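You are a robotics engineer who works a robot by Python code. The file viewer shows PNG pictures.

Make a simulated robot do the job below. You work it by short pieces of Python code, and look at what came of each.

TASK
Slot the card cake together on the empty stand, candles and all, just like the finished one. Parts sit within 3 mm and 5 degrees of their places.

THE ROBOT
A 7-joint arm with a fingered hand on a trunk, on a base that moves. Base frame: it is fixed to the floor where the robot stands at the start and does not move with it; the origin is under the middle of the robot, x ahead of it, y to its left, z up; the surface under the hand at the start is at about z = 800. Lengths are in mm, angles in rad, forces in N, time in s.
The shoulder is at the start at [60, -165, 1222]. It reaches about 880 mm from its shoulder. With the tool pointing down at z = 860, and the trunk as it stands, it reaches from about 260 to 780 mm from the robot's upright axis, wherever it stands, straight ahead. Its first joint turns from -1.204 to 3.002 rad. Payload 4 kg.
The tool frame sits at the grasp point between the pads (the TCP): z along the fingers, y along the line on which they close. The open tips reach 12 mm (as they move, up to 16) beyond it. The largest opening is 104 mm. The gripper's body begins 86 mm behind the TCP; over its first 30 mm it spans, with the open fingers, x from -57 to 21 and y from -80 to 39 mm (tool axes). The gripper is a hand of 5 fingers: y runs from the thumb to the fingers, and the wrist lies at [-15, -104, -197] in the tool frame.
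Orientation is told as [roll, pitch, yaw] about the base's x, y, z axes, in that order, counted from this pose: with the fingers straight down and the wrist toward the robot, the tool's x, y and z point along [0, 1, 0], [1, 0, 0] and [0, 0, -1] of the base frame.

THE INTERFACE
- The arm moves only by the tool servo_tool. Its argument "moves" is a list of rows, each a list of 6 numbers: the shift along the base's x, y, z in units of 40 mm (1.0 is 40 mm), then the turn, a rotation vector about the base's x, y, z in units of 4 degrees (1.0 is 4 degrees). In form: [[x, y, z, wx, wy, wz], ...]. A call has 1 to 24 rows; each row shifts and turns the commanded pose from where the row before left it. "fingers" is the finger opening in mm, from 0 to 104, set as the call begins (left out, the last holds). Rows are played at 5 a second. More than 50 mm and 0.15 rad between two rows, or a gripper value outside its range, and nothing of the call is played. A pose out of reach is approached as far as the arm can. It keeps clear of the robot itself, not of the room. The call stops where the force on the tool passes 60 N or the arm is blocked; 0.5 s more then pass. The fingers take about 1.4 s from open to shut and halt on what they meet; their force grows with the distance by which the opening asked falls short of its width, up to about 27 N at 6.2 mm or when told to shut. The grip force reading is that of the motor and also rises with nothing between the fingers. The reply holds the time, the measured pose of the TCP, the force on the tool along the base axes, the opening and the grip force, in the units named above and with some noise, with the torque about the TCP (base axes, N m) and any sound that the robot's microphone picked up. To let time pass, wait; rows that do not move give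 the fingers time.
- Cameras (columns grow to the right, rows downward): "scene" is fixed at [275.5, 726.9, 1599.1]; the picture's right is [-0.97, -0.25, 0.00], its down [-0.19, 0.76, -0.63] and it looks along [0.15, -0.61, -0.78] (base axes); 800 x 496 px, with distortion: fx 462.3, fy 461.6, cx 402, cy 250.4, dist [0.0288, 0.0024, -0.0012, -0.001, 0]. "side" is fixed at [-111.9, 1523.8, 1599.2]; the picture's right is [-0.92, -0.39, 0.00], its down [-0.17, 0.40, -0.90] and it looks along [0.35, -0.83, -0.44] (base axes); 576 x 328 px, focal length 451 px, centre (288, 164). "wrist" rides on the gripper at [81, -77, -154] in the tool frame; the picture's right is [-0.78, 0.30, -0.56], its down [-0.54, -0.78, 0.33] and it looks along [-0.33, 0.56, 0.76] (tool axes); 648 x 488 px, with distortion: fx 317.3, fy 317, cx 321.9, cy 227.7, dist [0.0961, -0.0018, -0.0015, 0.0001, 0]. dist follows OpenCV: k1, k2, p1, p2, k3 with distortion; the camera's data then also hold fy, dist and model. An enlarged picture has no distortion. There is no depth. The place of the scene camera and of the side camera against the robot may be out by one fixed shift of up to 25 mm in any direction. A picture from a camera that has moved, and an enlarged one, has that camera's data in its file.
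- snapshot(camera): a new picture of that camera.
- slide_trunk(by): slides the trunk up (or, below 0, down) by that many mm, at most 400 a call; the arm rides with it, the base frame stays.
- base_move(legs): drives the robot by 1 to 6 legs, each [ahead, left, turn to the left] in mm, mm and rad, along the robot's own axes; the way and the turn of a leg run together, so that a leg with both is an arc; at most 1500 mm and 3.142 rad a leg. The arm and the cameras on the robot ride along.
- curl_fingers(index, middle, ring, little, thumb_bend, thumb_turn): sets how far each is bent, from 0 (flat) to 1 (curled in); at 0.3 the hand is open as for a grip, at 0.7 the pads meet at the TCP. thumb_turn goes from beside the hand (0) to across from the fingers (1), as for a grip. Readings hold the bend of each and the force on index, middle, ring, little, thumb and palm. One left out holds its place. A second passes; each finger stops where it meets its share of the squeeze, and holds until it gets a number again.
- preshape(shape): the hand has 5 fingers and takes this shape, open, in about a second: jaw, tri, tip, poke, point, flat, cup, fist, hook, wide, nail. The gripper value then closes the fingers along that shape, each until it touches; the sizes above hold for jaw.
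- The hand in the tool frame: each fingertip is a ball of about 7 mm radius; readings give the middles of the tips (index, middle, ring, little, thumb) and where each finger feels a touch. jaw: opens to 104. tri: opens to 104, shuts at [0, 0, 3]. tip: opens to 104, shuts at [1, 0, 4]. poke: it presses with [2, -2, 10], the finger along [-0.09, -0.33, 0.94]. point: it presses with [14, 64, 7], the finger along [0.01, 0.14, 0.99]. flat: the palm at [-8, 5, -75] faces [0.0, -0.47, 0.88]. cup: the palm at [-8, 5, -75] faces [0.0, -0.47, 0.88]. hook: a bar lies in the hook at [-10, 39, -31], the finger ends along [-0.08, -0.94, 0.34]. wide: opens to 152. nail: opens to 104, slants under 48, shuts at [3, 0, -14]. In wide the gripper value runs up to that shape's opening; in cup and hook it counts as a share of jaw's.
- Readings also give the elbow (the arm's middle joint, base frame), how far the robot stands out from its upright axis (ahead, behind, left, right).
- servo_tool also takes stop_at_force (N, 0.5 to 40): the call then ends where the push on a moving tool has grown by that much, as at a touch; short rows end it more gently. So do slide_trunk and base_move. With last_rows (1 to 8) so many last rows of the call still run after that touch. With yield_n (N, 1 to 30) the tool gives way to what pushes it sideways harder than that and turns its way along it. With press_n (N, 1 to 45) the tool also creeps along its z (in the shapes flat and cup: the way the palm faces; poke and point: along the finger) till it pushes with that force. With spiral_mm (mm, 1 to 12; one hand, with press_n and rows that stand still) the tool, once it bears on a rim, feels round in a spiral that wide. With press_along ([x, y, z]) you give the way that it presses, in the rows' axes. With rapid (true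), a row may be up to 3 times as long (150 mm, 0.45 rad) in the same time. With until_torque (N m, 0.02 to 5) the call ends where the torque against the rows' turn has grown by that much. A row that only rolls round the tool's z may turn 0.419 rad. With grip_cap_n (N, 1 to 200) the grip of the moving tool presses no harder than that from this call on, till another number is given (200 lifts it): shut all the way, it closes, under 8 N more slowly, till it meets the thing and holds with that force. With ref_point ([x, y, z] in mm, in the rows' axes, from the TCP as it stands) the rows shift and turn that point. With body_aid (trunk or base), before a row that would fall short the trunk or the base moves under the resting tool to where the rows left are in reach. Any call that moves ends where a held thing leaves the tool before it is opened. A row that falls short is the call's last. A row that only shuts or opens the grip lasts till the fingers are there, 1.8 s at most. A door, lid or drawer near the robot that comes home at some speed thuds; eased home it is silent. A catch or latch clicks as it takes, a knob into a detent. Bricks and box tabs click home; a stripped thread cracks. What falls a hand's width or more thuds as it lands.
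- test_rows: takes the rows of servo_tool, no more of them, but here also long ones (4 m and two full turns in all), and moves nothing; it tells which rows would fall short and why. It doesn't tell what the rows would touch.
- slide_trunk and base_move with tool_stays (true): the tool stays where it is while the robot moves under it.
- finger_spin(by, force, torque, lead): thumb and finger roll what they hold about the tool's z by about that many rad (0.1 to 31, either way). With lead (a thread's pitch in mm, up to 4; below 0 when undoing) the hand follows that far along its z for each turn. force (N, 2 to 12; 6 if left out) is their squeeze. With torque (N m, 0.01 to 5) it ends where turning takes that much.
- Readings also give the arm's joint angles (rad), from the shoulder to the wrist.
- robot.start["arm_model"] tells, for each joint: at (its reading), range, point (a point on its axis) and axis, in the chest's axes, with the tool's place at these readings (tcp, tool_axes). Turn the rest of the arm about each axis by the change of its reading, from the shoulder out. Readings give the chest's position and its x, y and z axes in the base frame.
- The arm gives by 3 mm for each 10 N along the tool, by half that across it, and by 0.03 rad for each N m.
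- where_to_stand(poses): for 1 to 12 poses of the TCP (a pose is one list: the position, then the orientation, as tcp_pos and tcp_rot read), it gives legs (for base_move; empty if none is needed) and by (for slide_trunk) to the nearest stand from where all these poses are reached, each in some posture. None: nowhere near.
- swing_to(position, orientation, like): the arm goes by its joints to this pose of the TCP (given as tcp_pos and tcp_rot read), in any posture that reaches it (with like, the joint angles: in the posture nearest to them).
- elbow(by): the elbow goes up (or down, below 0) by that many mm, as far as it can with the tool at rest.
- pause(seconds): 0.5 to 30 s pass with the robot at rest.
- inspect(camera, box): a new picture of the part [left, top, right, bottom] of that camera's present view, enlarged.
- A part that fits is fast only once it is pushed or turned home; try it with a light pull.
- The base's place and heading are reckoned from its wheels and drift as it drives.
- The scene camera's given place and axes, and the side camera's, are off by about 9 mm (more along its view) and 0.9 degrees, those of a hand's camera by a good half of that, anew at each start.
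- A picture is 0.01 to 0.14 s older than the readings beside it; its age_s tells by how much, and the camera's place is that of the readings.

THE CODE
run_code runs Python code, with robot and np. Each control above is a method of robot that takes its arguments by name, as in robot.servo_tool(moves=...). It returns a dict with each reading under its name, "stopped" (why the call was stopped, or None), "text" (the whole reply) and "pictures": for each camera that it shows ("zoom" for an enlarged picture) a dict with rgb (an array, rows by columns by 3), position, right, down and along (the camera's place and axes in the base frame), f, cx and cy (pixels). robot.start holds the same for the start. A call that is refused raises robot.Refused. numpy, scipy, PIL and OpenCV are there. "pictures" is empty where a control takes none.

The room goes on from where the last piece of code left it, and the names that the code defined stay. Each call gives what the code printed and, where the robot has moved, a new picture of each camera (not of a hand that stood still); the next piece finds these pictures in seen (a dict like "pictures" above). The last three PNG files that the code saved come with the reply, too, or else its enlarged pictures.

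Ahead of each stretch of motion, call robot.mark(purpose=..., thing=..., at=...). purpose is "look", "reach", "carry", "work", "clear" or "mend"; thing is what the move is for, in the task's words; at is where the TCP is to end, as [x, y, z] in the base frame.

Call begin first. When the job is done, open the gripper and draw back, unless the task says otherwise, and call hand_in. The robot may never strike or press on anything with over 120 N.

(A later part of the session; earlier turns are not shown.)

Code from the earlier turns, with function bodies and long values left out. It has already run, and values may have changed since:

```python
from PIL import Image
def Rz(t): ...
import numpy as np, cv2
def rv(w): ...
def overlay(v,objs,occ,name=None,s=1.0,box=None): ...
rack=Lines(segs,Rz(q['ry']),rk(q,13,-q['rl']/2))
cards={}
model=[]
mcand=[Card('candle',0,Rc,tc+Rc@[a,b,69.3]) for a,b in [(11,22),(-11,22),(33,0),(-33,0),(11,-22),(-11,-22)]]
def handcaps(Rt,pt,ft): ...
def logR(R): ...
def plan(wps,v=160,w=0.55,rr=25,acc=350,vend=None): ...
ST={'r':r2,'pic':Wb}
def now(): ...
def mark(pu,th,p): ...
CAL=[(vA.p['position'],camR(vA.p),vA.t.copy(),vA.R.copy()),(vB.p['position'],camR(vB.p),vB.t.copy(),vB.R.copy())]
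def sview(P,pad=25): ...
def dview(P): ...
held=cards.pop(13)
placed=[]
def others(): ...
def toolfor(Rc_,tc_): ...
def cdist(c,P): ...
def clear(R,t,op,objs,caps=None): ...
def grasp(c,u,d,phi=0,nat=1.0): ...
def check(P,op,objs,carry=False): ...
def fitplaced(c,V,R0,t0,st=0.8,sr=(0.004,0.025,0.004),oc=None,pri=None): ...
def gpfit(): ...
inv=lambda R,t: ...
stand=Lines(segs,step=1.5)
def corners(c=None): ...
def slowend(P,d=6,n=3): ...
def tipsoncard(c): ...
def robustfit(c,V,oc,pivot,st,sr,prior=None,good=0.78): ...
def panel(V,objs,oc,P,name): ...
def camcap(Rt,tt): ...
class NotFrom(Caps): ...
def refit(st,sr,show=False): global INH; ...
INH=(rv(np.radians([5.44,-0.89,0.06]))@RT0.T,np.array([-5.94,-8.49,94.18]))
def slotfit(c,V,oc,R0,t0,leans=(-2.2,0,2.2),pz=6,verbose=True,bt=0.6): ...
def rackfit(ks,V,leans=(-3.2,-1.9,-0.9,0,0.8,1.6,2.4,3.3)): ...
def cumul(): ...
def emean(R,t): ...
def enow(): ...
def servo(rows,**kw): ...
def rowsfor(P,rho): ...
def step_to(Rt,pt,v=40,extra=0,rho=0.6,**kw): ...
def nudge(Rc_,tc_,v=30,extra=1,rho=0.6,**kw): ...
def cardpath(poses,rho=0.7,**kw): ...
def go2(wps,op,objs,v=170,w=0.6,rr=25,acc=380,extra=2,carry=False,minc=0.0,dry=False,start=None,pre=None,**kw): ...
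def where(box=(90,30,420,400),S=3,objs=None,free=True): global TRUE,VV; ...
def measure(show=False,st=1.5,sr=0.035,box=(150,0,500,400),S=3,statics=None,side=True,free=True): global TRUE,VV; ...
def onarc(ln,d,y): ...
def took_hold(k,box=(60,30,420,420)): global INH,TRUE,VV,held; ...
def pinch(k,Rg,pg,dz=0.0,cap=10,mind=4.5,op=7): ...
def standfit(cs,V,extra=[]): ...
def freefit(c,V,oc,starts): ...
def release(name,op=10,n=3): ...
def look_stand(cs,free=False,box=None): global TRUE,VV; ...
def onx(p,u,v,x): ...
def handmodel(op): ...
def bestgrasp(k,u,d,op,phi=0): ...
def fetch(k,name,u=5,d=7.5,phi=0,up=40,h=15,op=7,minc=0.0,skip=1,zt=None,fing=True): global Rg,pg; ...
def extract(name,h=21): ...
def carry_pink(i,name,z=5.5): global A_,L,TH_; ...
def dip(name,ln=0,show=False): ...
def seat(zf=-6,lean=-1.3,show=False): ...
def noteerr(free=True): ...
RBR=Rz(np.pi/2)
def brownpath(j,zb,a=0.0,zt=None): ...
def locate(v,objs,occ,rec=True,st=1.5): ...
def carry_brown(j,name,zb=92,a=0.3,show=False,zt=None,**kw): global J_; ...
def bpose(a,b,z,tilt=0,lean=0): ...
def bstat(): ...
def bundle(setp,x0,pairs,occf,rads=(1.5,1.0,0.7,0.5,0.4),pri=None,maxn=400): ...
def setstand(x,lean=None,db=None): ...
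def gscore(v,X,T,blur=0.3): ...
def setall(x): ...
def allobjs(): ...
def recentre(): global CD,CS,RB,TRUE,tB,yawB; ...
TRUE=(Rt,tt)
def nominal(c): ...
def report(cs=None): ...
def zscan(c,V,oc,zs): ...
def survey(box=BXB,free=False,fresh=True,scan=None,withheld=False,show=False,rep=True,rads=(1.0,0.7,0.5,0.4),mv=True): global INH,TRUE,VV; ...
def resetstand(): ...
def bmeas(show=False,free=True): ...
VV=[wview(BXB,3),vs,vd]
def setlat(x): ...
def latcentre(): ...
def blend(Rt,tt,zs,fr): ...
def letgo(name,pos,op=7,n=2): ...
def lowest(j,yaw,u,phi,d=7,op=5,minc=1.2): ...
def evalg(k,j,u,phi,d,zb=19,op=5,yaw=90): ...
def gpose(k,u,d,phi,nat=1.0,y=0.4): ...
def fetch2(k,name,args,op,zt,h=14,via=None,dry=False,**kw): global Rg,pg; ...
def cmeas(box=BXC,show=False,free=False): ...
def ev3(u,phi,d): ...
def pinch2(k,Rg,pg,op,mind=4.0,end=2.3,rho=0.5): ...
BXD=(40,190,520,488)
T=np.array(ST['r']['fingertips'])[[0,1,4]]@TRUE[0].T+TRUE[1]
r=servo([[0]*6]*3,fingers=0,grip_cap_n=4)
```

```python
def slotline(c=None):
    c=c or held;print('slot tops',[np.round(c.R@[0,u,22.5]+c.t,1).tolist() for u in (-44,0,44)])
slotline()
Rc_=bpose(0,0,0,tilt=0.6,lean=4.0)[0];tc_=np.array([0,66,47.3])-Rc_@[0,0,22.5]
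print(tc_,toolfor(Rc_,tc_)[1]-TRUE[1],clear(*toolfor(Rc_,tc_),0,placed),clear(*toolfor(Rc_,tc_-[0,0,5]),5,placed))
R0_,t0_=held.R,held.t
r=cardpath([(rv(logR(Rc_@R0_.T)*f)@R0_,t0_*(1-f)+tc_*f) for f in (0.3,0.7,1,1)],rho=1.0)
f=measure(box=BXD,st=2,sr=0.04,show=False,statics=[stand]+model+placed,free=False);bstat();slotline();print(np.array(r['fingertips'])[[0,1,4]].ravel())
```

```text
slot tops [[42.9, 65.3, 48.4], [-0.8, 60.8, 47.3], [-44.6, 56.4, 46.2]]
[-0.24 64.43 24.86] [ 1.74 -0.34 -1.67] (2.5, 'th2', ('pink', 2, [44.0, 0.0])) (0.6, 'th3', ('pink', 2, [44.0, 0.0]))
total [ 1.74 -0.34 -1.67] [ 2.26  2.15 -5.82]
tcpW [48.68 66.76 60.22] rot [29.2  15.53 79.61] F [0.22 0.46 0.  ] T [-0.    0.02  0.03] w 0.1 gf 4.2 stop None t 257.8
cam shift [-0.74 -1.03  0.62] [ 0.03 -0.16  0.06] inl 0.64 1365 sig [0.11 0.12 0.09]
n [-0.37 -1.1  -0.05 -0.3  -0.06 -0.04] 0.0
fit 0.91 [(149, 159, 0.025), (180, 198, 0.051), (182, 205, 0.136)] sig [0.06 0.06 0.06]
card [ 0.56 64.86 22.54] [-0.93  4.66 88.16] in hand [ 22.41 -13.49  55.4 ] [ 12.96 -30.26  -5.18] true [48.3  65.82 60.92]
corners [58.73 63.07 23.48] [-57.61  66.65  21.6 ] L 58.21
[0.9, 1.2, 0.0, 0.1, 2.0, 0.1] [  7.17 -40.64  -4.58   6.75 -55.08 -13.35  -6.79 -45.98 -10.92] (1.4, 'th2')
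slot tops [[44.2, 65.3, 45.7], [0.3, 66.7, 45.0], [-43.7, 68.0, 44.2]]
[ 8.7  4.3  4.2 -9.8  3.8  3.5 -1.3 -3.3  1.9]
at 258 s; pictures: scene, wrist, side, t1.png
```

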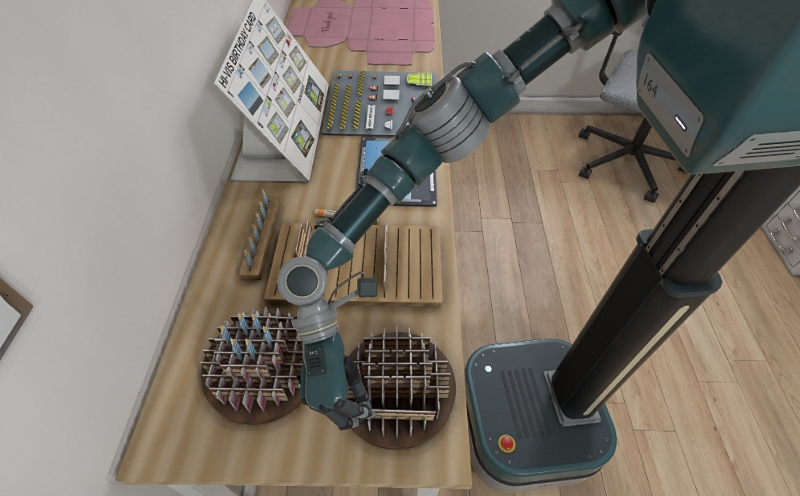

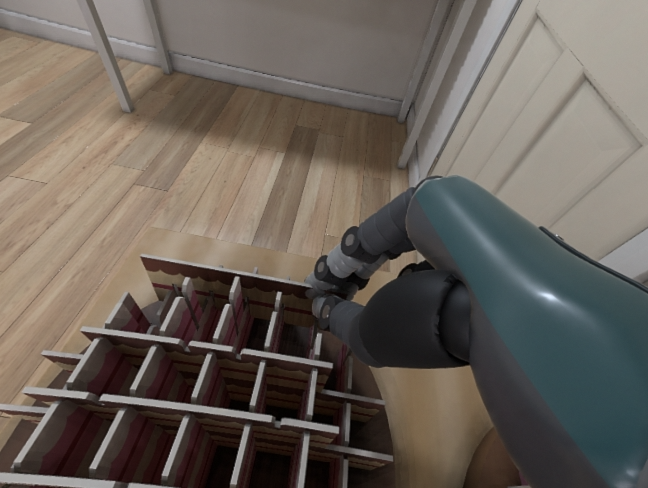

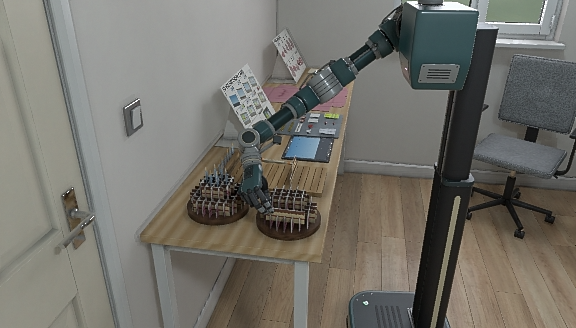

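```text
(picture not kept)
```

```python
Rc_=rv([0,0,np.radians(1.6)])@held.R;tc_=np.array([0.2,66.1,43.0])-Rc_@[0,0,22.5]
print(clear(*toolfor(Rc_,tc_),0,placed),clear(*toolfor(Rc_,tc_),4,placed))
R0_,t0_=held.R,held.t
r=cardpath([(rv(logR(Rc_@R0_.T)*f)@R0_,np.r_[(t0_*(1-f)+tc_*f)[:2],t0_[2]*(1-g)+tc_[2]*g]) for f,g in ((0.7,0.2),(1,0.7),(1,1))],rho=1.0,stop_at_force=2.5)
f=measure(box=BXD,st=2,sr=0.04,show=False,statics=[stand]+model+placed,free=False);bstat();slotline();print(np.array(r['fingertips'])[[0,1,4]].ravel())
```

```text
(2.5, 'th2', ('pink', 2, [44.0, 0.0])) (1.8, 'th2', ('pink', 2, [44.0, 0.0]))
total [-0.05  0.74 -1.96] [0.  0.  1.6]
tcpW [48.13 66.72 59.5 ] rot [28.92 15.65 81.47] F [0.15 0.17 0.  ] T [-0.01  0.    0.02] w 0.1 gf 4.0 stop None t 258.6
cam shift [ 0.52  0.68 -1.09] [-0.01  0.26 -0.  ] inl 0.69 1381 sig [0.1  0.12 0.09]
n [-0.71 -0.29 -0.67 -0.2  -0.01  0.09] 0.0
fit 0.86 [(107, 137, 0.034), (172, 196, 0.048), (181, 203, 0.162)] sig [0.07 0.06 0.06]
card [-0.18 64.65 20.46] [-1.06  4.97 89.82] in hand [ 22.91 -13.87  55.11] [ 13.34 -30.47  -5.02] true [47.9  67.37 58.34]
corners [58.02 64.55 21.53] [-58.37  64.74  19.39] L 58.21
[0.9, 1.2, 0.0, 0.0, 2.2, 0.0] [  7.35 -41.1   -5.09   7.02 -55.52 -13.9   -6.56 -46.44 -11.54] (2.6, 'th2')
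slot tops [[43.4, 66.5, 43.7], [-0.6, 66.6, 42.9], [-44.6, 66.7, 42.1]]
[ 8.7  4.3  4.2 -7.6  4.4  2.2 -0.1 -4.5  2.4]
at 259 s; pictures: scene, wrist, side, t0.png
```

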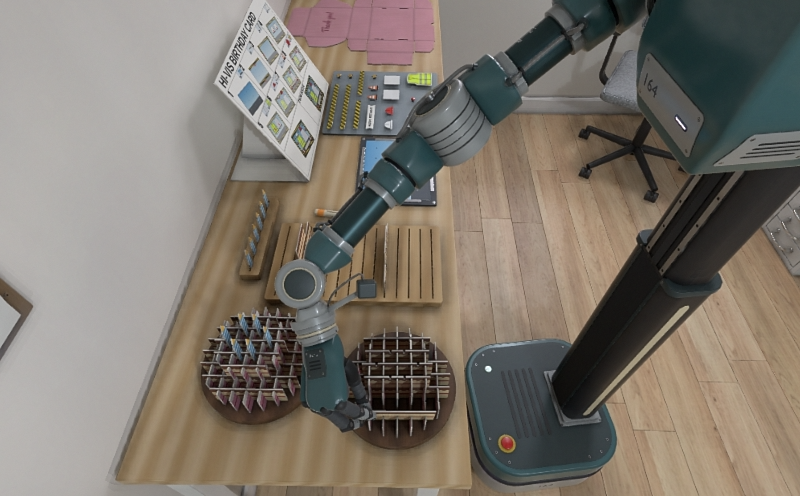

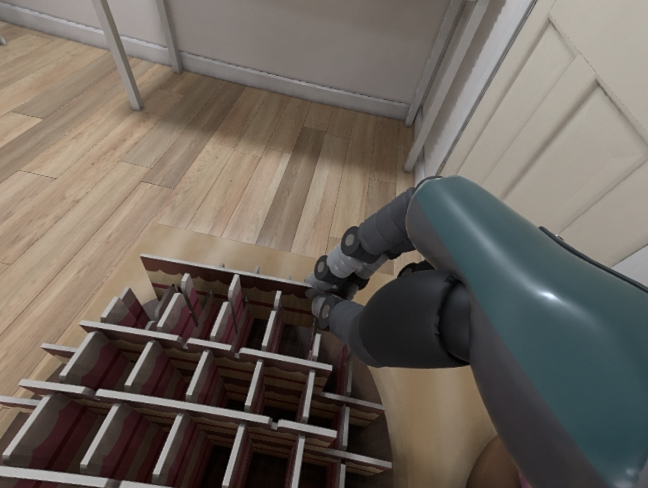

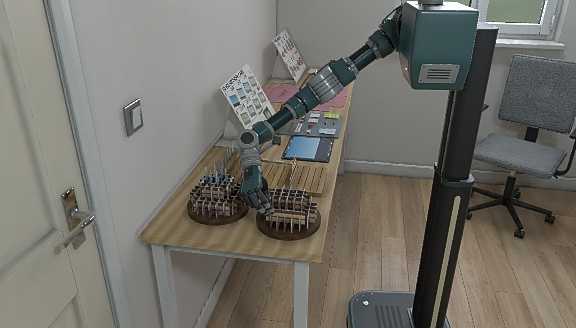

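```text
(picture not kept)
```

```python
letgo('short brown card',3,op=5)
resetstand();survey(box=BXD,scan=(held,np.arange(0,24,1.)),show=True,mv=False)
```

```text
tcpW [48.11 66.85 59.33] rot [28.94 15.7  81.43] F [ 0.19 -0.46  1.  ] T [-0.01  0.01  0.  ] w 3.5 gf 0.0 stop None t 260.1
[  9.    9.5   4.7  -7.6   9.2   2.5  -0.8 -10.    2.8] [0.0, 0.1, 0.1, 0.0, 0.1, 0.1] []
z [(1.36, np.float64(0.0)), (1.28, np.float64(1.0)), (1.16, np.float64(2.0))]
cam shift [-0.48  0.36 -0.32] [ 0.02 -0.02 -0.01] inl 0.7 1543 sig [0.1  0.1  0.08]
survey 0.78 stand [0. 0. 0.] [0. 0. 0.]
n [-0.87 -0.49  0.09 -0.12 -0.17  0.06] 0.0
true [47.74 67.16 59.1 ] [29.05 15.68 81.43]
pink -3 d [ 0.2 -0.2  0.5] rot [0.1 0.  0.1]
pink 3 d [0.3 0.3 0. ] rot [ 0.4 -0.2  0.2]
pink 2 d [ 0.  -0.1 -0.2] rot [ 0.3 -0.5  0.1]
pink 1 d [ 0.1 -0.1  0.2] rot [0. 0. 0.]
pink 0 d [-0.   0.1  0.3] rot [ 0.2  0.1 -0. ]
pink -1 d [0.  0.1 0.3] rot [0.1 0.1 0. ]
pink -2 d [0.2 0.1 0.4] rot [0.2 0.1 0. ]
brown 0 d [-0.2 -0.   0.2] rot [0.1 0.1 0.1]
brown -1 d [-0.1 -0.   0.1] rot [0.1 0.1 0.1]
brown 1 d [-0.2 -0.   0.2] rot [ 0.1  0.2 -0.1]
brown -3 d [ 0.1 -0.1 -0.1] rot [0.2 0.1 0.3]
brown 3 d [-0.1  0.9  0.4] rot [1.5 0.1 0. ]
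at 260 s; pictures: scene, wrist, side, sv107.png
```

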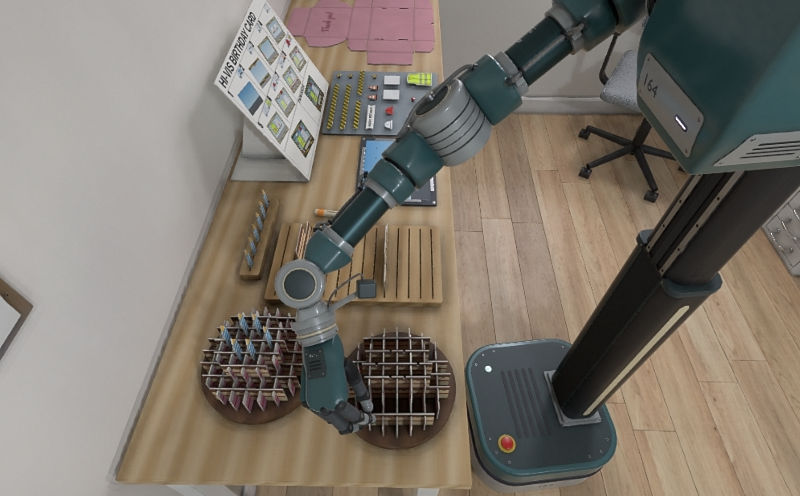

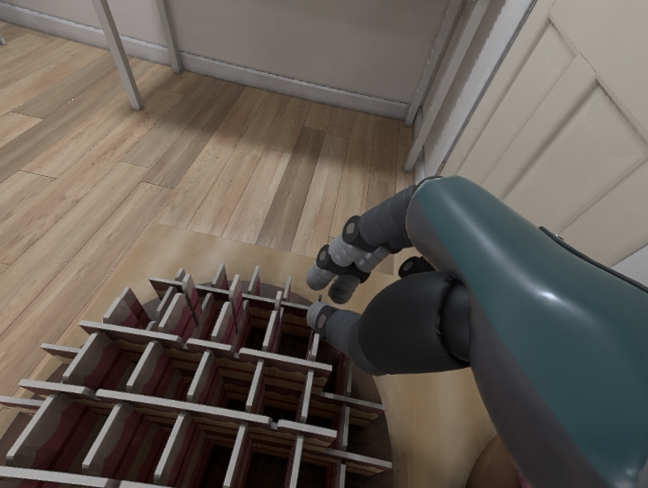

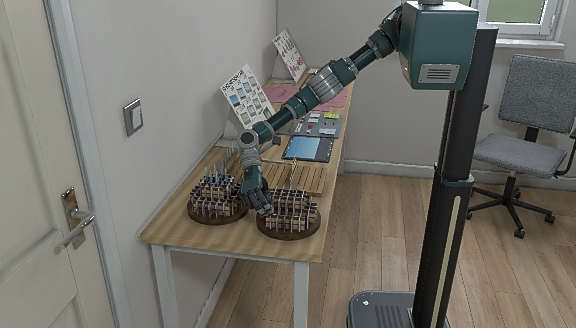

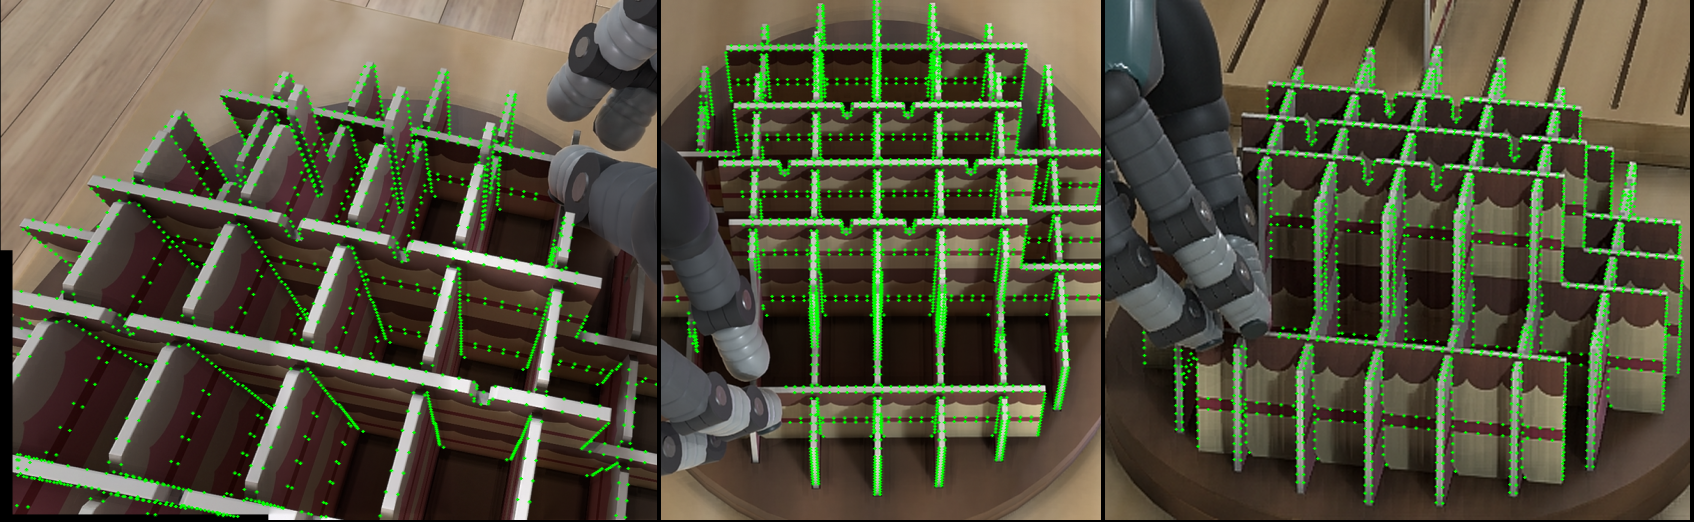

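```python
resetstand();R,t=TRUE
A9=(0,7.5,0,1.0,0.4)
via=[(R,t+[6,6,62])]
P=fetch2(9,'brown card',A9,7,0,h=15,via=via,dry=True);print([check(P[i:i+2],7,others())[0] for i in range(len(P)-1)])
```

```text
rows 22 clear (2.4, 'th2', ('pink', 2, [44.0, 0.0]), [49.0, 68.0, 69.0]) aim [  24.4  -270.07   80.74] [-0.15 -5.19 -0.94]
[2.4, 3.6, 17.2, 25.9, 25.6, 24.5, 23.7, 24.6, 26.8, 34.7, 44.3, 62.2, 70.7, 83.7, 82.8, 64.1, 48.8, 44.9, 40.2, 21.5, 8.6, 4.0]
at 260 s; pictures: none, as the robot has not moved
```

```python
fetch2(9,'brown card',A9,8,0,h=15,via=via)
```

```text
rows 22 clear (2.2, 'th2', ('pink', 2, [44.0, 0.0]), [49.0, 68.0, 69.0]) aim [  24.4  -270.07   80.74] [-0.15 -5.19 -0.94]
tcpW [  25.9  -271.     81.68] rot [ 0.16 -5.13 -1.04] F [ 0.54  1.31 -0.1 ] T [ 0.01 -0.02  0.  ] w 9.2 gf 0.0 stop None t 265.4
cam shift [-0.42  0.28 -1.06] [-0.12 -0.12 -0.02] inl 0.65 1231 sig [0.17 0.25 0.26]
true [  25.75 -271.03   80.96] [ 0.04 -5.25 -1.05]
n [ 1.34 -0.97  0.23  0.19 -0.07 -0.1 ] 0.0
err [ 1.35 -0.96  0.22] [ 0.19 -0.07 -0.1 ] [ 10.9  10.9 -12.1]
brown 2 fit 0.79 t [0.16 0.23 0.33] rot [-0.02 -0.21 -0.04] top -0.16
at 265 s; pictures: scene, wrist, side, t0.png
```

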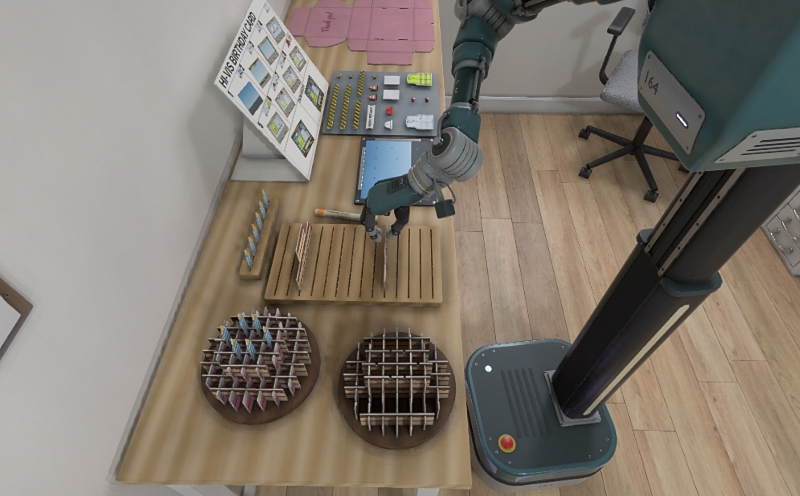

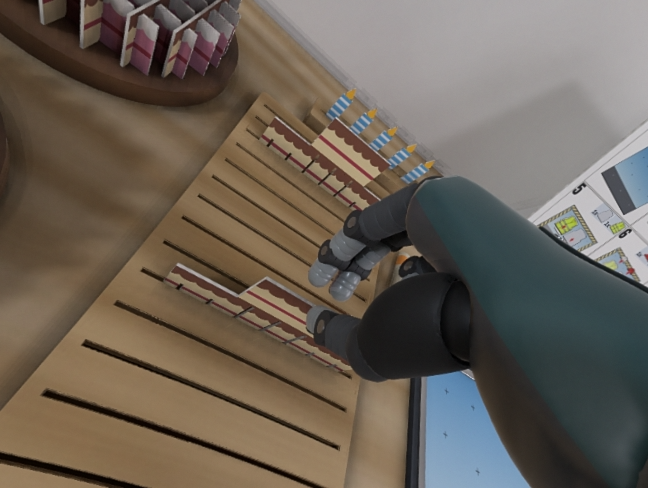

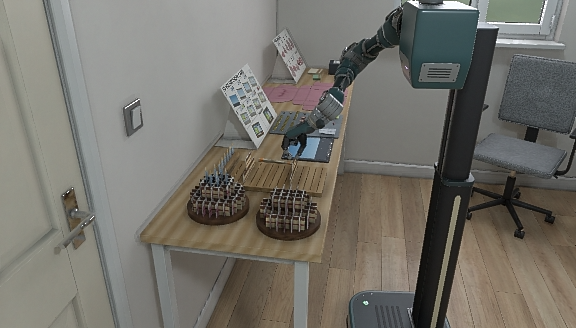

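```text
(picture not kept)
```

```python
c=cards[9];Pc=np.vstack(c.lines());V=[VV[0],sview(Pc),dview(Pc)]
oc=others()+[handcaps(*TRUE,ST['r']['fingertips'])]
for ln in (-2,0,2): slotfit(c,V,oc,rack.R,rack.R@[24*4,-0.2,-12.3]+rack.t,leans=(ln,))
slotfit(c,V,oc,rack.R,rack.R@[24*4,-0.2,-12.3]+rack.t,leans=(-2,-1,0,1,2))
panel(V,[c],oc,Pc,'k9.png')
```

```text
brown 2 fit 0.46 t [0.47 0.28 0.02] rot [-0.02 -2.24  0.09] top -2.86
brown 2 fit 0.78 t [0.19 0.3  0.26] rot [ 0.04 -0.24 -0.02] top -0.17
brown 2 fit 0.54 t [-0.22  0.03  0.02] rot [0.09 1.43 0.04] top 1.91
brown 2 fit 0.78 t [0.19 0.3  0.26] rot [ 0.04 -0.24 -0.02] top -0.17
at 265 s; pictures: k9.png
```

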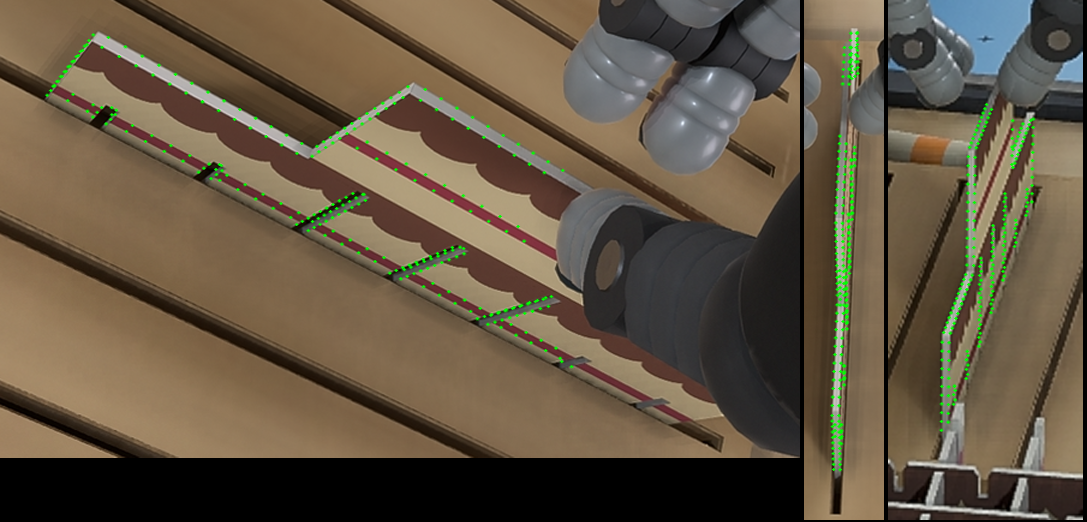

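```python
Rg,pg=gpose(9,0,7.5,0,1.0,0.0)
ok=pinch2(9,Rg,pg,8,mind=5);print(ok)
```

```text
step [ -3.73   1.36 -14.72] [-0.19  0.07  0.1 ]
tcpW [  21.92 -269.03   65.69] rot [ 0.12 -5.18 -1.07] F [ 0.19 -0.05  0.6 ] T [ 0.02 -0.01  0.02] w 9.2 gf 0.2 stop None t 266.6
cam shift [ 0.26  1.25 -0.33] [-0.07 -0.04  0.01] inl 0.79 1164 sig [0.08 0.18 0.16]
true [  22.3  -267.95   65.53] [ 0.04 -5.22 -1.05]
n [ 0.9   1.27 -0.61  0.28 -0.06 -0.15] 0.0
err [ 0.27  1.72 -0.72] tips [ 7.15  9.98 -7.68  7.29 -6.92 -7.91 -6.79  1.68 -8.34]
tcpW [  22.1  -269.14   65.96] rot [ 0.09 -5.21 -1.05] F [-0.41  0.41  0.3 ] T [-0.02 -0.    0.02] w 0.0 gf 9.7 stop None t 268.0
[[7.5, 6.9, 4.1], [-8.5, 5.6, 4.6]] [0.2, -6.0, 3.0] [3.8, 6.2, 0.0, 0.1, 10.0, 0.1]
cam shift [0.14 0.78 0.49] [-0.02  0.07  0.05] inl 0.83 966 sig [0.19 0.27 0.3 ]
n [ 0.75  0.89  0.23  0.32  0.02 -0.1 ] 0.0
0.84 true [  22.15 -268.32   66.37] card [  22.24 -270.33  -14.37] [ 0.13  0.51 -1.68] in hand [-2.18 -7.11 80.43] [ 5.65 -0.02  0.68]
tips [ 6.32 10.47 -6.86  6.54 -6.43 -7.06 -7.57  2.1  -7.64]
True
at 268 s; pictures: scene, wrist, side, t1.png, t0.png
```

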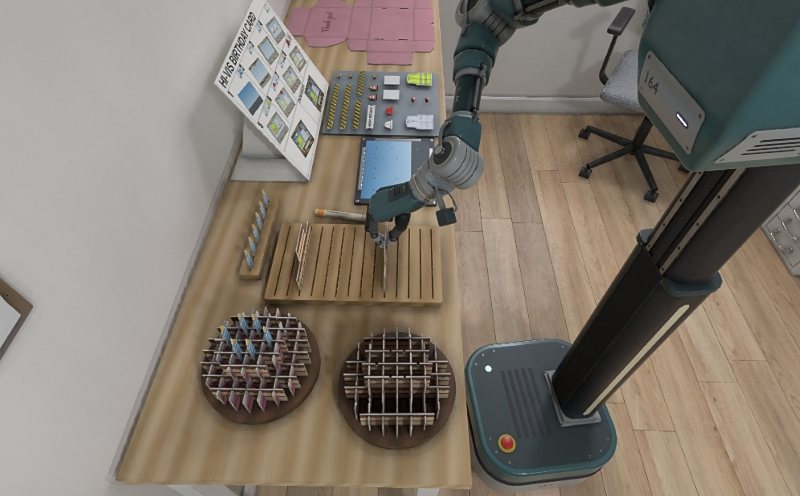

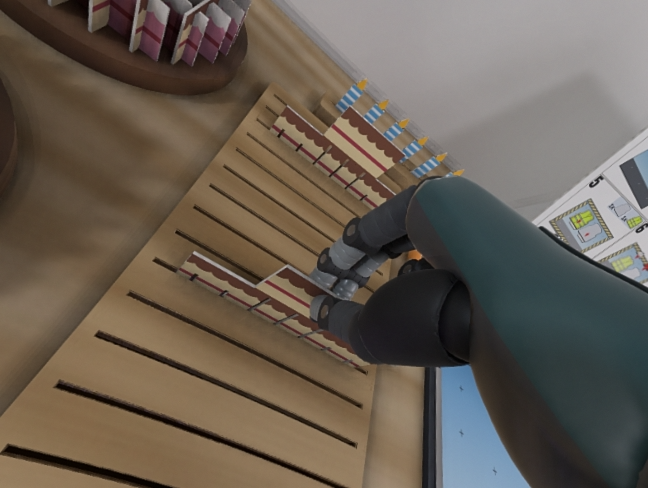

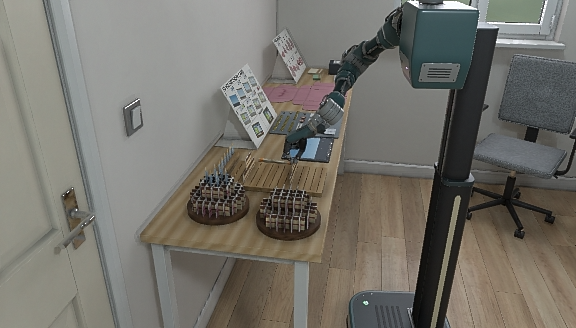

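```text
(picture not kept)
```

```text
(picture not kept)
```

```python
ok=extract('brown card');print(ok)
if ok: carry_brown(2,'brown card',zb=92,a=0.0,zt=TRUE[1][2]+98)
```

```text
tcpW [  21.58 -269.49   86.27] rot [ 0.1  -5.17 -1.  ] F [-0.12  0.34 -0.4 ] T [ 0.01 -0.03  0.02] w 0.0 gf 9.4 stop None t 269.5
[0.0, 0.1, 0.0, 0.0, 0.0, 0.0]
LOST
False
at 270 s; pictures: scene, wrist, side
```

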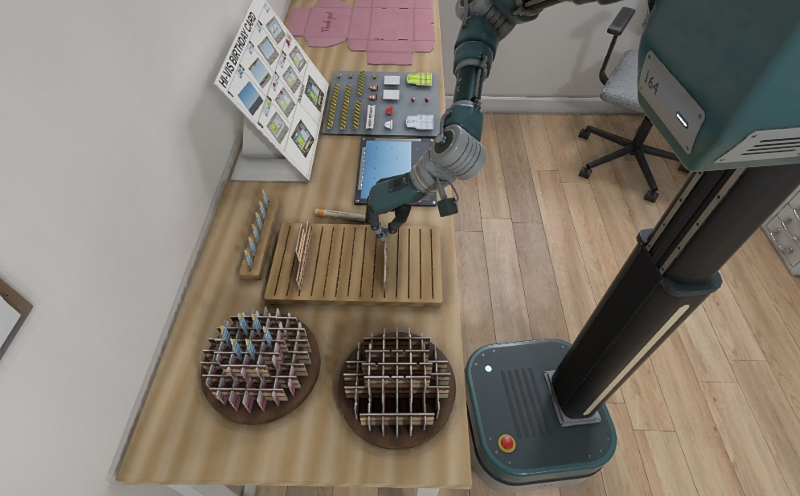

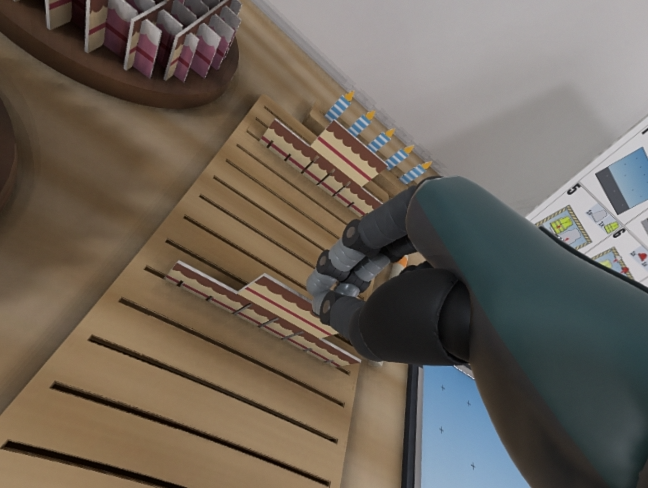

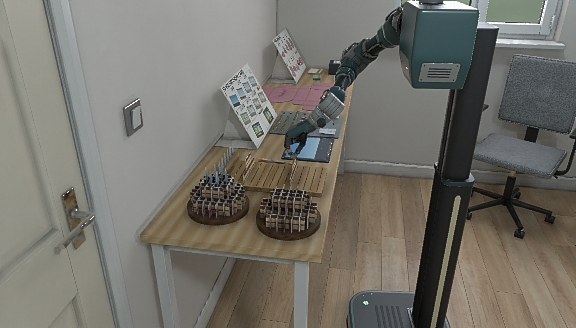

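```python
cards[9]=held;held.zmin=None;print(ST['r']['fingertips'])
where(free=False)
c=cards[9];c.zmin=cards[2].zmin;Pc=np.vstack(c.lines());V=[VV[0],sview(Pc),dview(Pc)]
oc=others()+[handcaps(*TRUE,ST['r']['fingertips'])]
slotfit(c,V,oc,rack.R,rack.R@[24*4,-0.2,-12.3]+rack.t,leans=(-2,-1,0,1,2),bt=1.5)
panel(V,[c],oc,Pc,'k9b.png');print(c.zmin)
```

```text
[[8.5, 4.6, 2.7], [-10.3, 4.5, 3.2], [-24.6, -3.5, -65.9], [-36.5, -5.9, -70.5], [-0.1, -1.1, 2.2]]
cam shift [ 0.37 -4.02  1.47] [0.35 0.2  0.4 ] inl 0.66 1342 sig [0.19 0.26 0.27]
true [  22.05 -272.03   86.93] [ 0.46 -4.97 -0.61]
n [ 1.14 -2.82 -0.2   0.68  0.19  0.31] 0.0
brown 2 fit 0.77 t [ 0.36 -0.26  0.  ] rot [ 0.09 -0.22  0.16] top 0.04
-1
at 270 s; pictures: t1.png, k9b.png
```

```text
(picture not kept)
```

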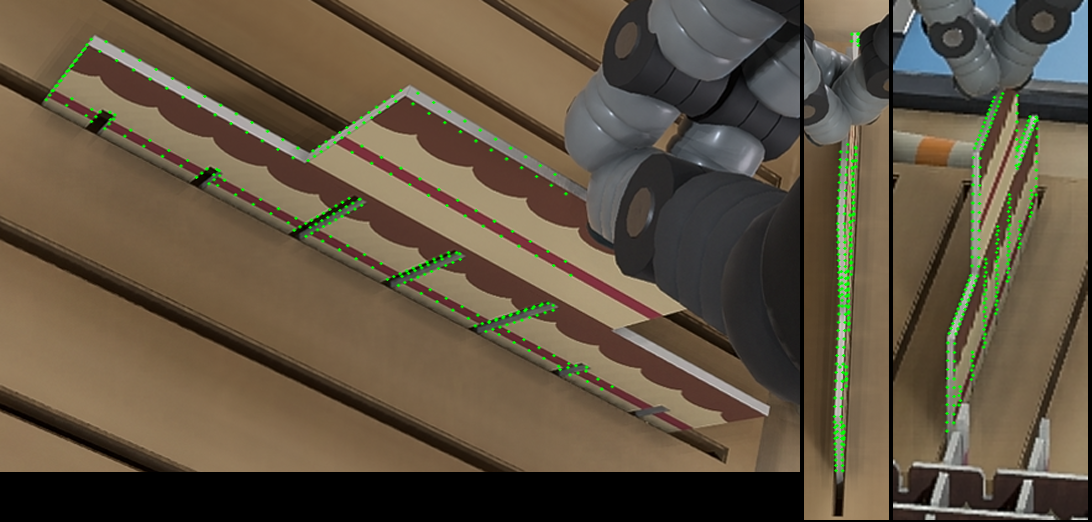

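```python
Rg,pg=gpose(9,0,11,0,1.0,0.2);mark('mend','brown card',pg)
# use the robot's own reading as well, the wrist fit was weak along b
print(TRUE[1],now()[1],pg)
CAL.pop();gpfit();TRUE=(rv(logR(TRUE[0]@now()[0].T)*0.3)@now()[0],np.array([TRUE[1][0],-269.8,86.5]))
P=plan([TRUE,(Rg,pg)],v=35,w=0.2,acc=200)
r=servo([[0]*6]+rowsfor(P,0.6),fingers=8,stop_at_force=3)
where(box=(60,0,440,470),free=False,objs=list(cards.values())+[rack]+model);print(tipsoncard(c).ravel(),np.array(r['fingertips'])[[0,1,4]].ravel())
```

```text
[  22.05 -272.03   86.93] [  21.6 -269.6   86.3] [  22.02 -270.31   62.48]
tcpW [  22.36 -270.02   64.15] rot [-0.37 -5.21 -0.96] F [ 0.9  -0.12 -0.7 ] T [0.02 0.03 0.01] w 6.9 gf 0.1 stop None t 272.0
cam shift [-0.64 -3.26 -0.51] [0.37 0.14 0.34] inl 0.73 1639 sig [0.1  0.14 0.14]
true [  21.88 -271.86   62.89] [ 0.01 -5.07 -0.64]
n [ 0.55 -1.9   0.04  0.41  0.14  0.32] 0.0
[  6.58   6.73 -10.09   6.79 -10.17 -10.29  -7.33  -1.63 -10.71] [  8.9  11.2   3.5  -8.1  10.5   3.6  -0.3 -12.4   2.7]
at 272 s; pictures: scene, wrist, side, t0.png
```

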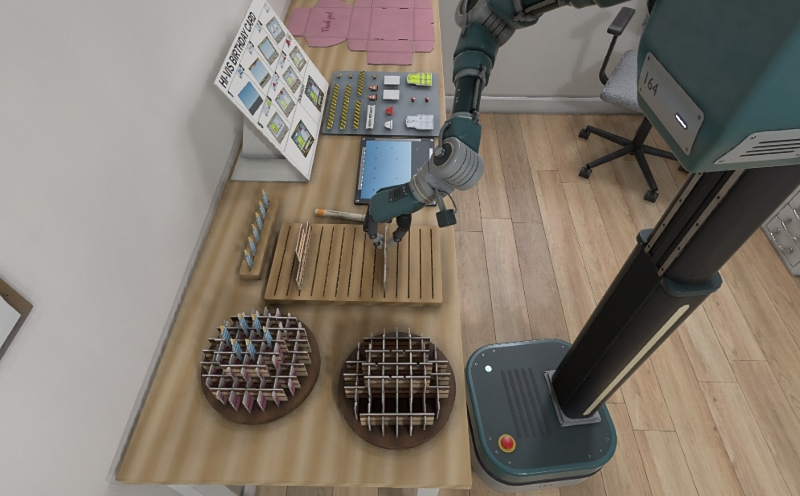

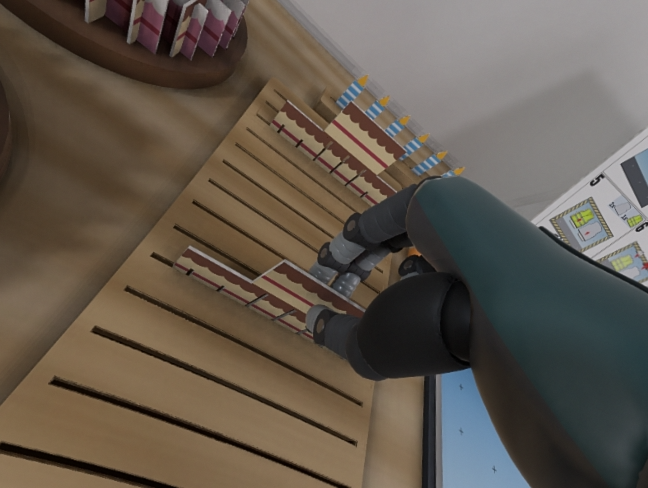

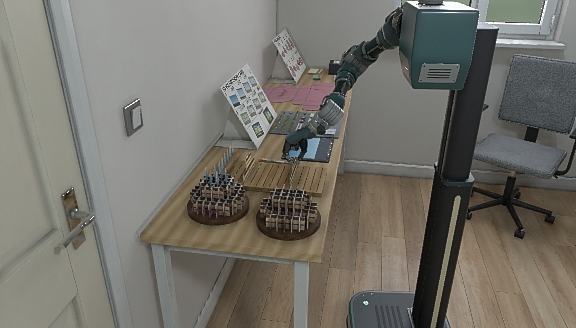

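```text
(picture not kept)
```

```python
Pr=rack.X@rack.R.T+rack.t;vr=sview(Pr);print(vr.p['rgb'].shape)
R0,t0=rack.R.copy(),rack.t.copy();oc=others()+[handcaps(*TRUE,ST['r']['fingertips'])]
def setr(x): rack.R=Rz(np.radians(x[2]))@R0;rack.t=t0+[x[0],x[1],0]
for st_ in ([0,0,0],[0,2,-0.3],[1,1,-0.3],[-1,1,0.3]):
    print(bundle(setr,st_,[(vr,rack)],lambda:oc,rads=(1.5,1.0,0.7,0.5),maxn=1500)[:2])
setr([0,0,0]);print(rack.t,Pr.min(0),Pr.max(0))
Image.fromarray(overlay(vr,[rack]+list(cards.values()),oc,None,1.0)).save('rk70.png')
```

```text
(514, 1034, 3)
(array([-0.07,  0.21, -0.07]), np.float64(0.8527659574468085))
(array([-0.07,  0.21, -0.07]), np.float64(0.8527659574468085))
(array([-0.07,  0.21, -0.07]), np.float64(0.8537414965986394))
(array([-0.07,  0.21, -0.06]), np.float64(0.8527659574468085))
[ -73.64 -267.37   -2.21] [ -77.5  -366.32   -2.9 ] [ 242.12 -176.28   -2.12]
at 272 s; pictures: rk70.png
```

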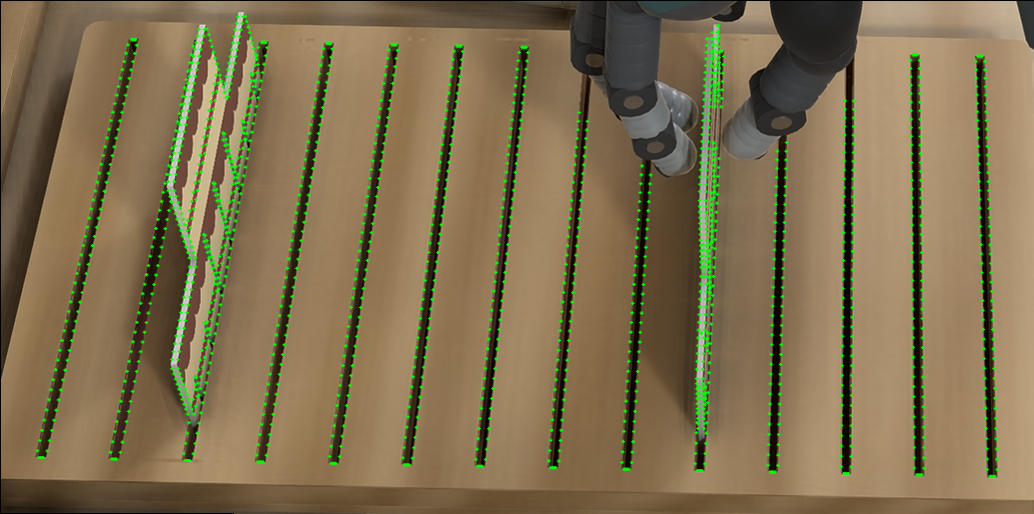

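```python
CAL.pop();gpfit();cards[9].t=cards[9].t+[0,2,0]
r=servo([[0]*6]*3,fingers=0,grip_cap_n=10);print(r['fingertips'][:2],r['fingertips'][4],r['finger forces']);took_hold(9)
```

```text
tcpW [  22.25 -270.01   64.05] rot [-0.35 -5.23 -1.  ] F [-0.46 -0.61  0.4 ] T [ 0.    0.   -0.03] w 0.0 gf 9.9 stop None t 273.7
[[9.1, 4.5, 4.8], [-7.9, 5.5, 3.7]] [-0.1, -6.8, 3.0] [5.6, 4.2, 0.0, 0.0, 9.8, 0.0]
cam shift [-0.77 -0.13 -1.74] [-0.02  0.   -0.03] inl 0.81 962 sig [0.17 0.26 0.28]
n [ 0.1  -0.28 -0.52  0.03 -0.   -0.08] 0.0
0.81 true [  21.42 -270.24   62.34] card [  22.58 -269.5   -14.33] [-0.55 -1.49 -1.33] in hand [ 1.2  -5.85 76.45] [ 3.73 -0.22  0.28]
tips [  8.03   6.78 -11.15   8.13 -10.12 -11.41  -5.94  -1.49 -11.49]
at 274 s; pictures: scene, wrist, side, t1.png
```

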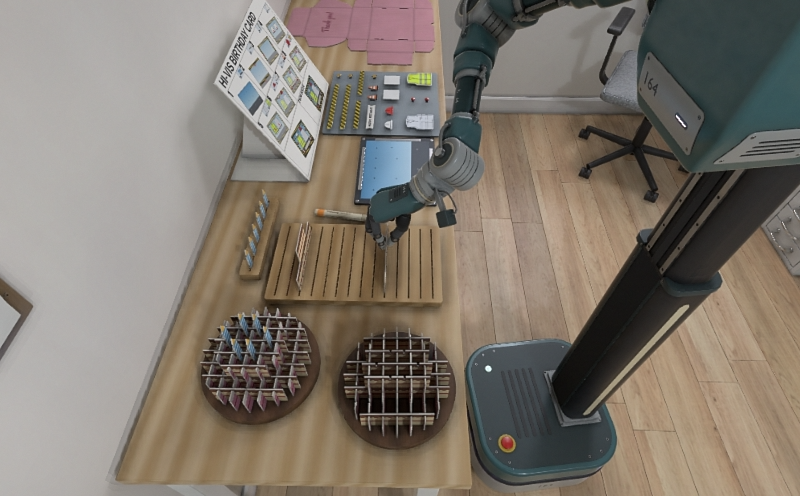

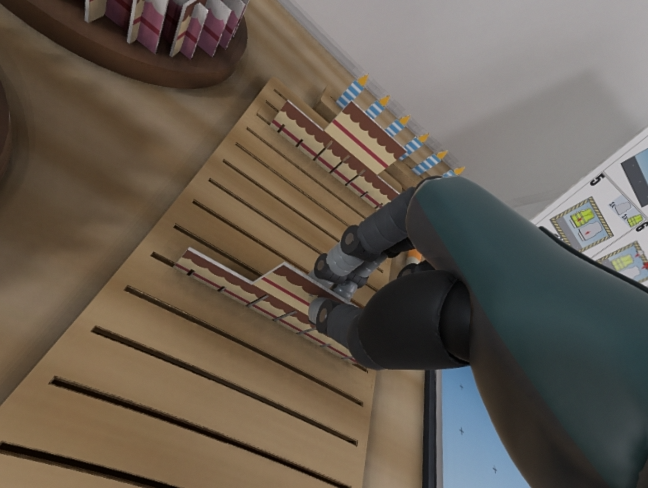

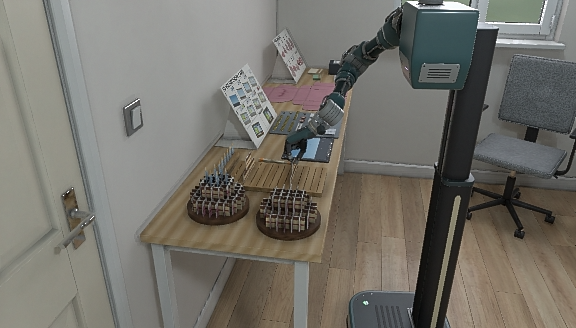

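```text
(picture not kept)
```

```python
def extract2(name,zs=(0.7,2.5,5.5,9,13,17,20,21),fr=(0.7,1)):
    R,t=TRUE;mark('carry',name,t+[0,0,zs[-1]]);ln=logR(rack.R.T@held.R)[1];da=-ln*(held.H-14)
    r=servo(rowsfor([TRUE]+[(R,t+[da*(fr[n] if n<len(fr) else 1),0,z]) for n,z in enumerate(zs)],1.0),stop_at_force=2.5);print(r['finger forces'],np.array(r['fingertips'])[[0,1,4],1])
    if r['finger forces'][4]<2: print('LOST');return False
    f=measure(box=(60,30,420,440),statics=list(cards.values())+[rack],side=False,st=1,sr=0.03);T=tipsoncard(held);print(T.ravel());return f>0.65 and T[:,2].max()<-3.0 and not r['stopped'] and r['finger forces'][4]>8.3
ok=extract2('brown card');print(ok)
if ok: carry_brown(2,'brown card',zb=92,a=0.0,zt=TRUE[1][2]+98)
```

```text
tcpW [  24.17 -271.18   82.6 ] rot [-0.43 -5.19 -0.98] F [0.07 0.29 0.8 ] T [-0.01 -0.01 -0.03] w 0.0 gf 9.7 stop None t 275.5
[5.2, 4.8, 0.1, 0.0, 9.9, 0.1] [ 5.4  5.5 -6.8]
cam shift [-0.32  0.47 -0.11] [ 0.08  0.05 -0.01] inl 0.85 1052 sig [0.17 0.3  0.25]
n [ 0.39 -0.58 -1.56  0.06  0.08 -0.05] 0.0
fit 0.82 [(297, 342, 0.036), (281, 360, 0.123)] sig [0.04 0.07 0.12]
card [  23.37 -269.99    5.77] [-0.73 -0.47  0.69] in hand [ 0.95 -7.22 76.19] [ 4.66 -0.34 -1.72] true [  23.72 -270.54   82.3 ]
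[  8.46   6.47 -11.14   7.97 -10.42 -11.46  -5.78  -1.31 -11.74]
True
rows 21 clear (8.9, 'card', ('pink', 1, [22.0, 0.0]), [2.0, 45.0, 169.0]) aim [  1.53  44.97 168.52] [ 3.91 -3.37 88.23]
tcpW [ -0.39  44.5  169.22] rot [ 3.9  -3.23 88.15] F [ 0.05 -0.22  0.4 ] T [ 0.01 -0.01 -0.01] w 0.0 gf 9.6 stop None t 280.4
[5.3, 4.8, 0.0, 0.0, 10.3, 0.1] []
cam shift [ 0.6   0.55 -0.16] [-0.01 -0.1  -0.06] inl 0.78 2975 sig [0.08 0.13 0.09]
n [-0.99 -0.03  0.66 -0.1  -0.01 -0.13] 0.0
fit 0.87 [(306, 347, 0.06), (237, 277, 0.06), (416, 484, 0.139)] sig [0.04 0.04 0.05]
card [-2.21 43.71 90.74] [ 1.42  0.52 89.75] in hand [ 2.16 -7.54 78.12] [ 5.09  1.07 -1.53] true [  0.54  44.94 169.19]
corners [73.97 43.35 88.85] [-78.4   44.06  92.62] L 76.21
[ 8.02  7.15 -9.3   7.57 -9.75 -9.21 -6.2  -0.67 -9.81]
at 280 s; pictures: scene, wrist, side, t0.png, t1.png
```

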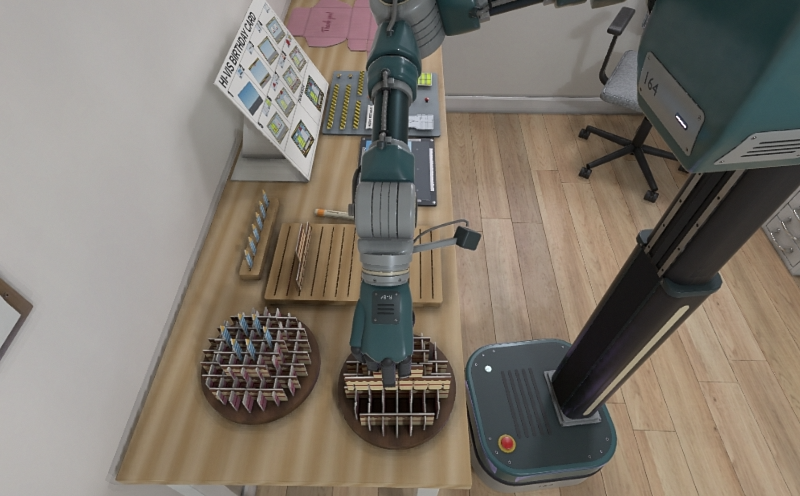

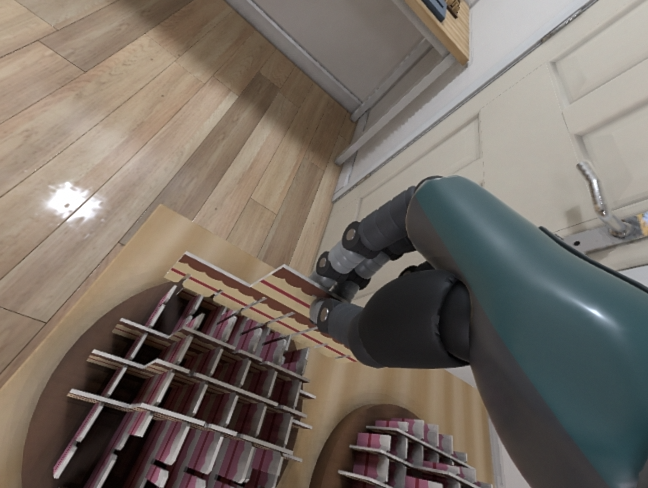

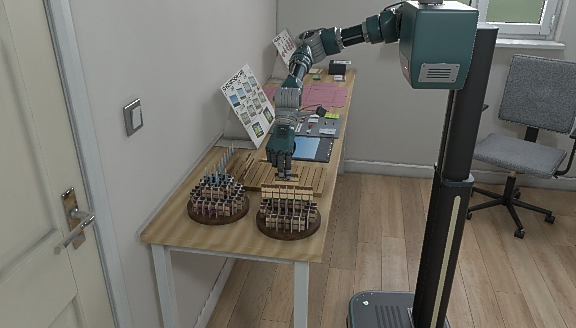

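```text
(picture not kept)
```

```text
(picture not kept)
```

```python
r=cardpath(blend(RBR,[0,44],[89.7,88.2,86.5,84.5,82,78,73,68,63,58,53,49,47],[0.4,0.85,1]),rho=0.5,stop_at_force=2.5);bmeas(free=False)
```

```text
total [  0.27  -0.41 -43.68] [ 0.52 -1.42  0.26]
tcpW [  2.53  43.68 125.92] rot [ 3.36 -4.7  88.58] F [-0.11 -3.27  3.4 ] T [-0.01  0.02  0.01] w 0.0 gf 9.7 stop stopped in row 13: the force on the tool changed by as much as was asked; the commanded pose now lies on the row's line, as far along as the tool got t 284.0
cam shift [-0.97 -0.97 -0.43] [ 0.4  -0.    0.19] inl 0.54 2241 sig [0.1  0.14 0.13]
n [ 0.26 -0.6   1.37  0.45  0.19  0.33] 1.0
fit 0.63 [(38, 211, 0.145), (282, 299, 0.053), (288, 450, 0.277)] sig [0.05 0.06 0.09]
card [ 3.55 44.43 43.08] [-1.92  1.36 90.34] in hand [-0.96 -7.61 83.24] [ 6.91 -1.06 -1.64] true [  1.41  43.94 126.64]
corners [79.72 44.94 45.63] [-72.61  43.92  40.52] L 76.21
[0.0, 0.1, 0.0, 0.0, 0.1, 0.0] [ 5.11  7.39 -3.71  4.67 -9.5  -4.25 -9.08 -0.4  -4.96] (31.2, 'th3')
at 289 s; pictures: scene, wrist, side
```

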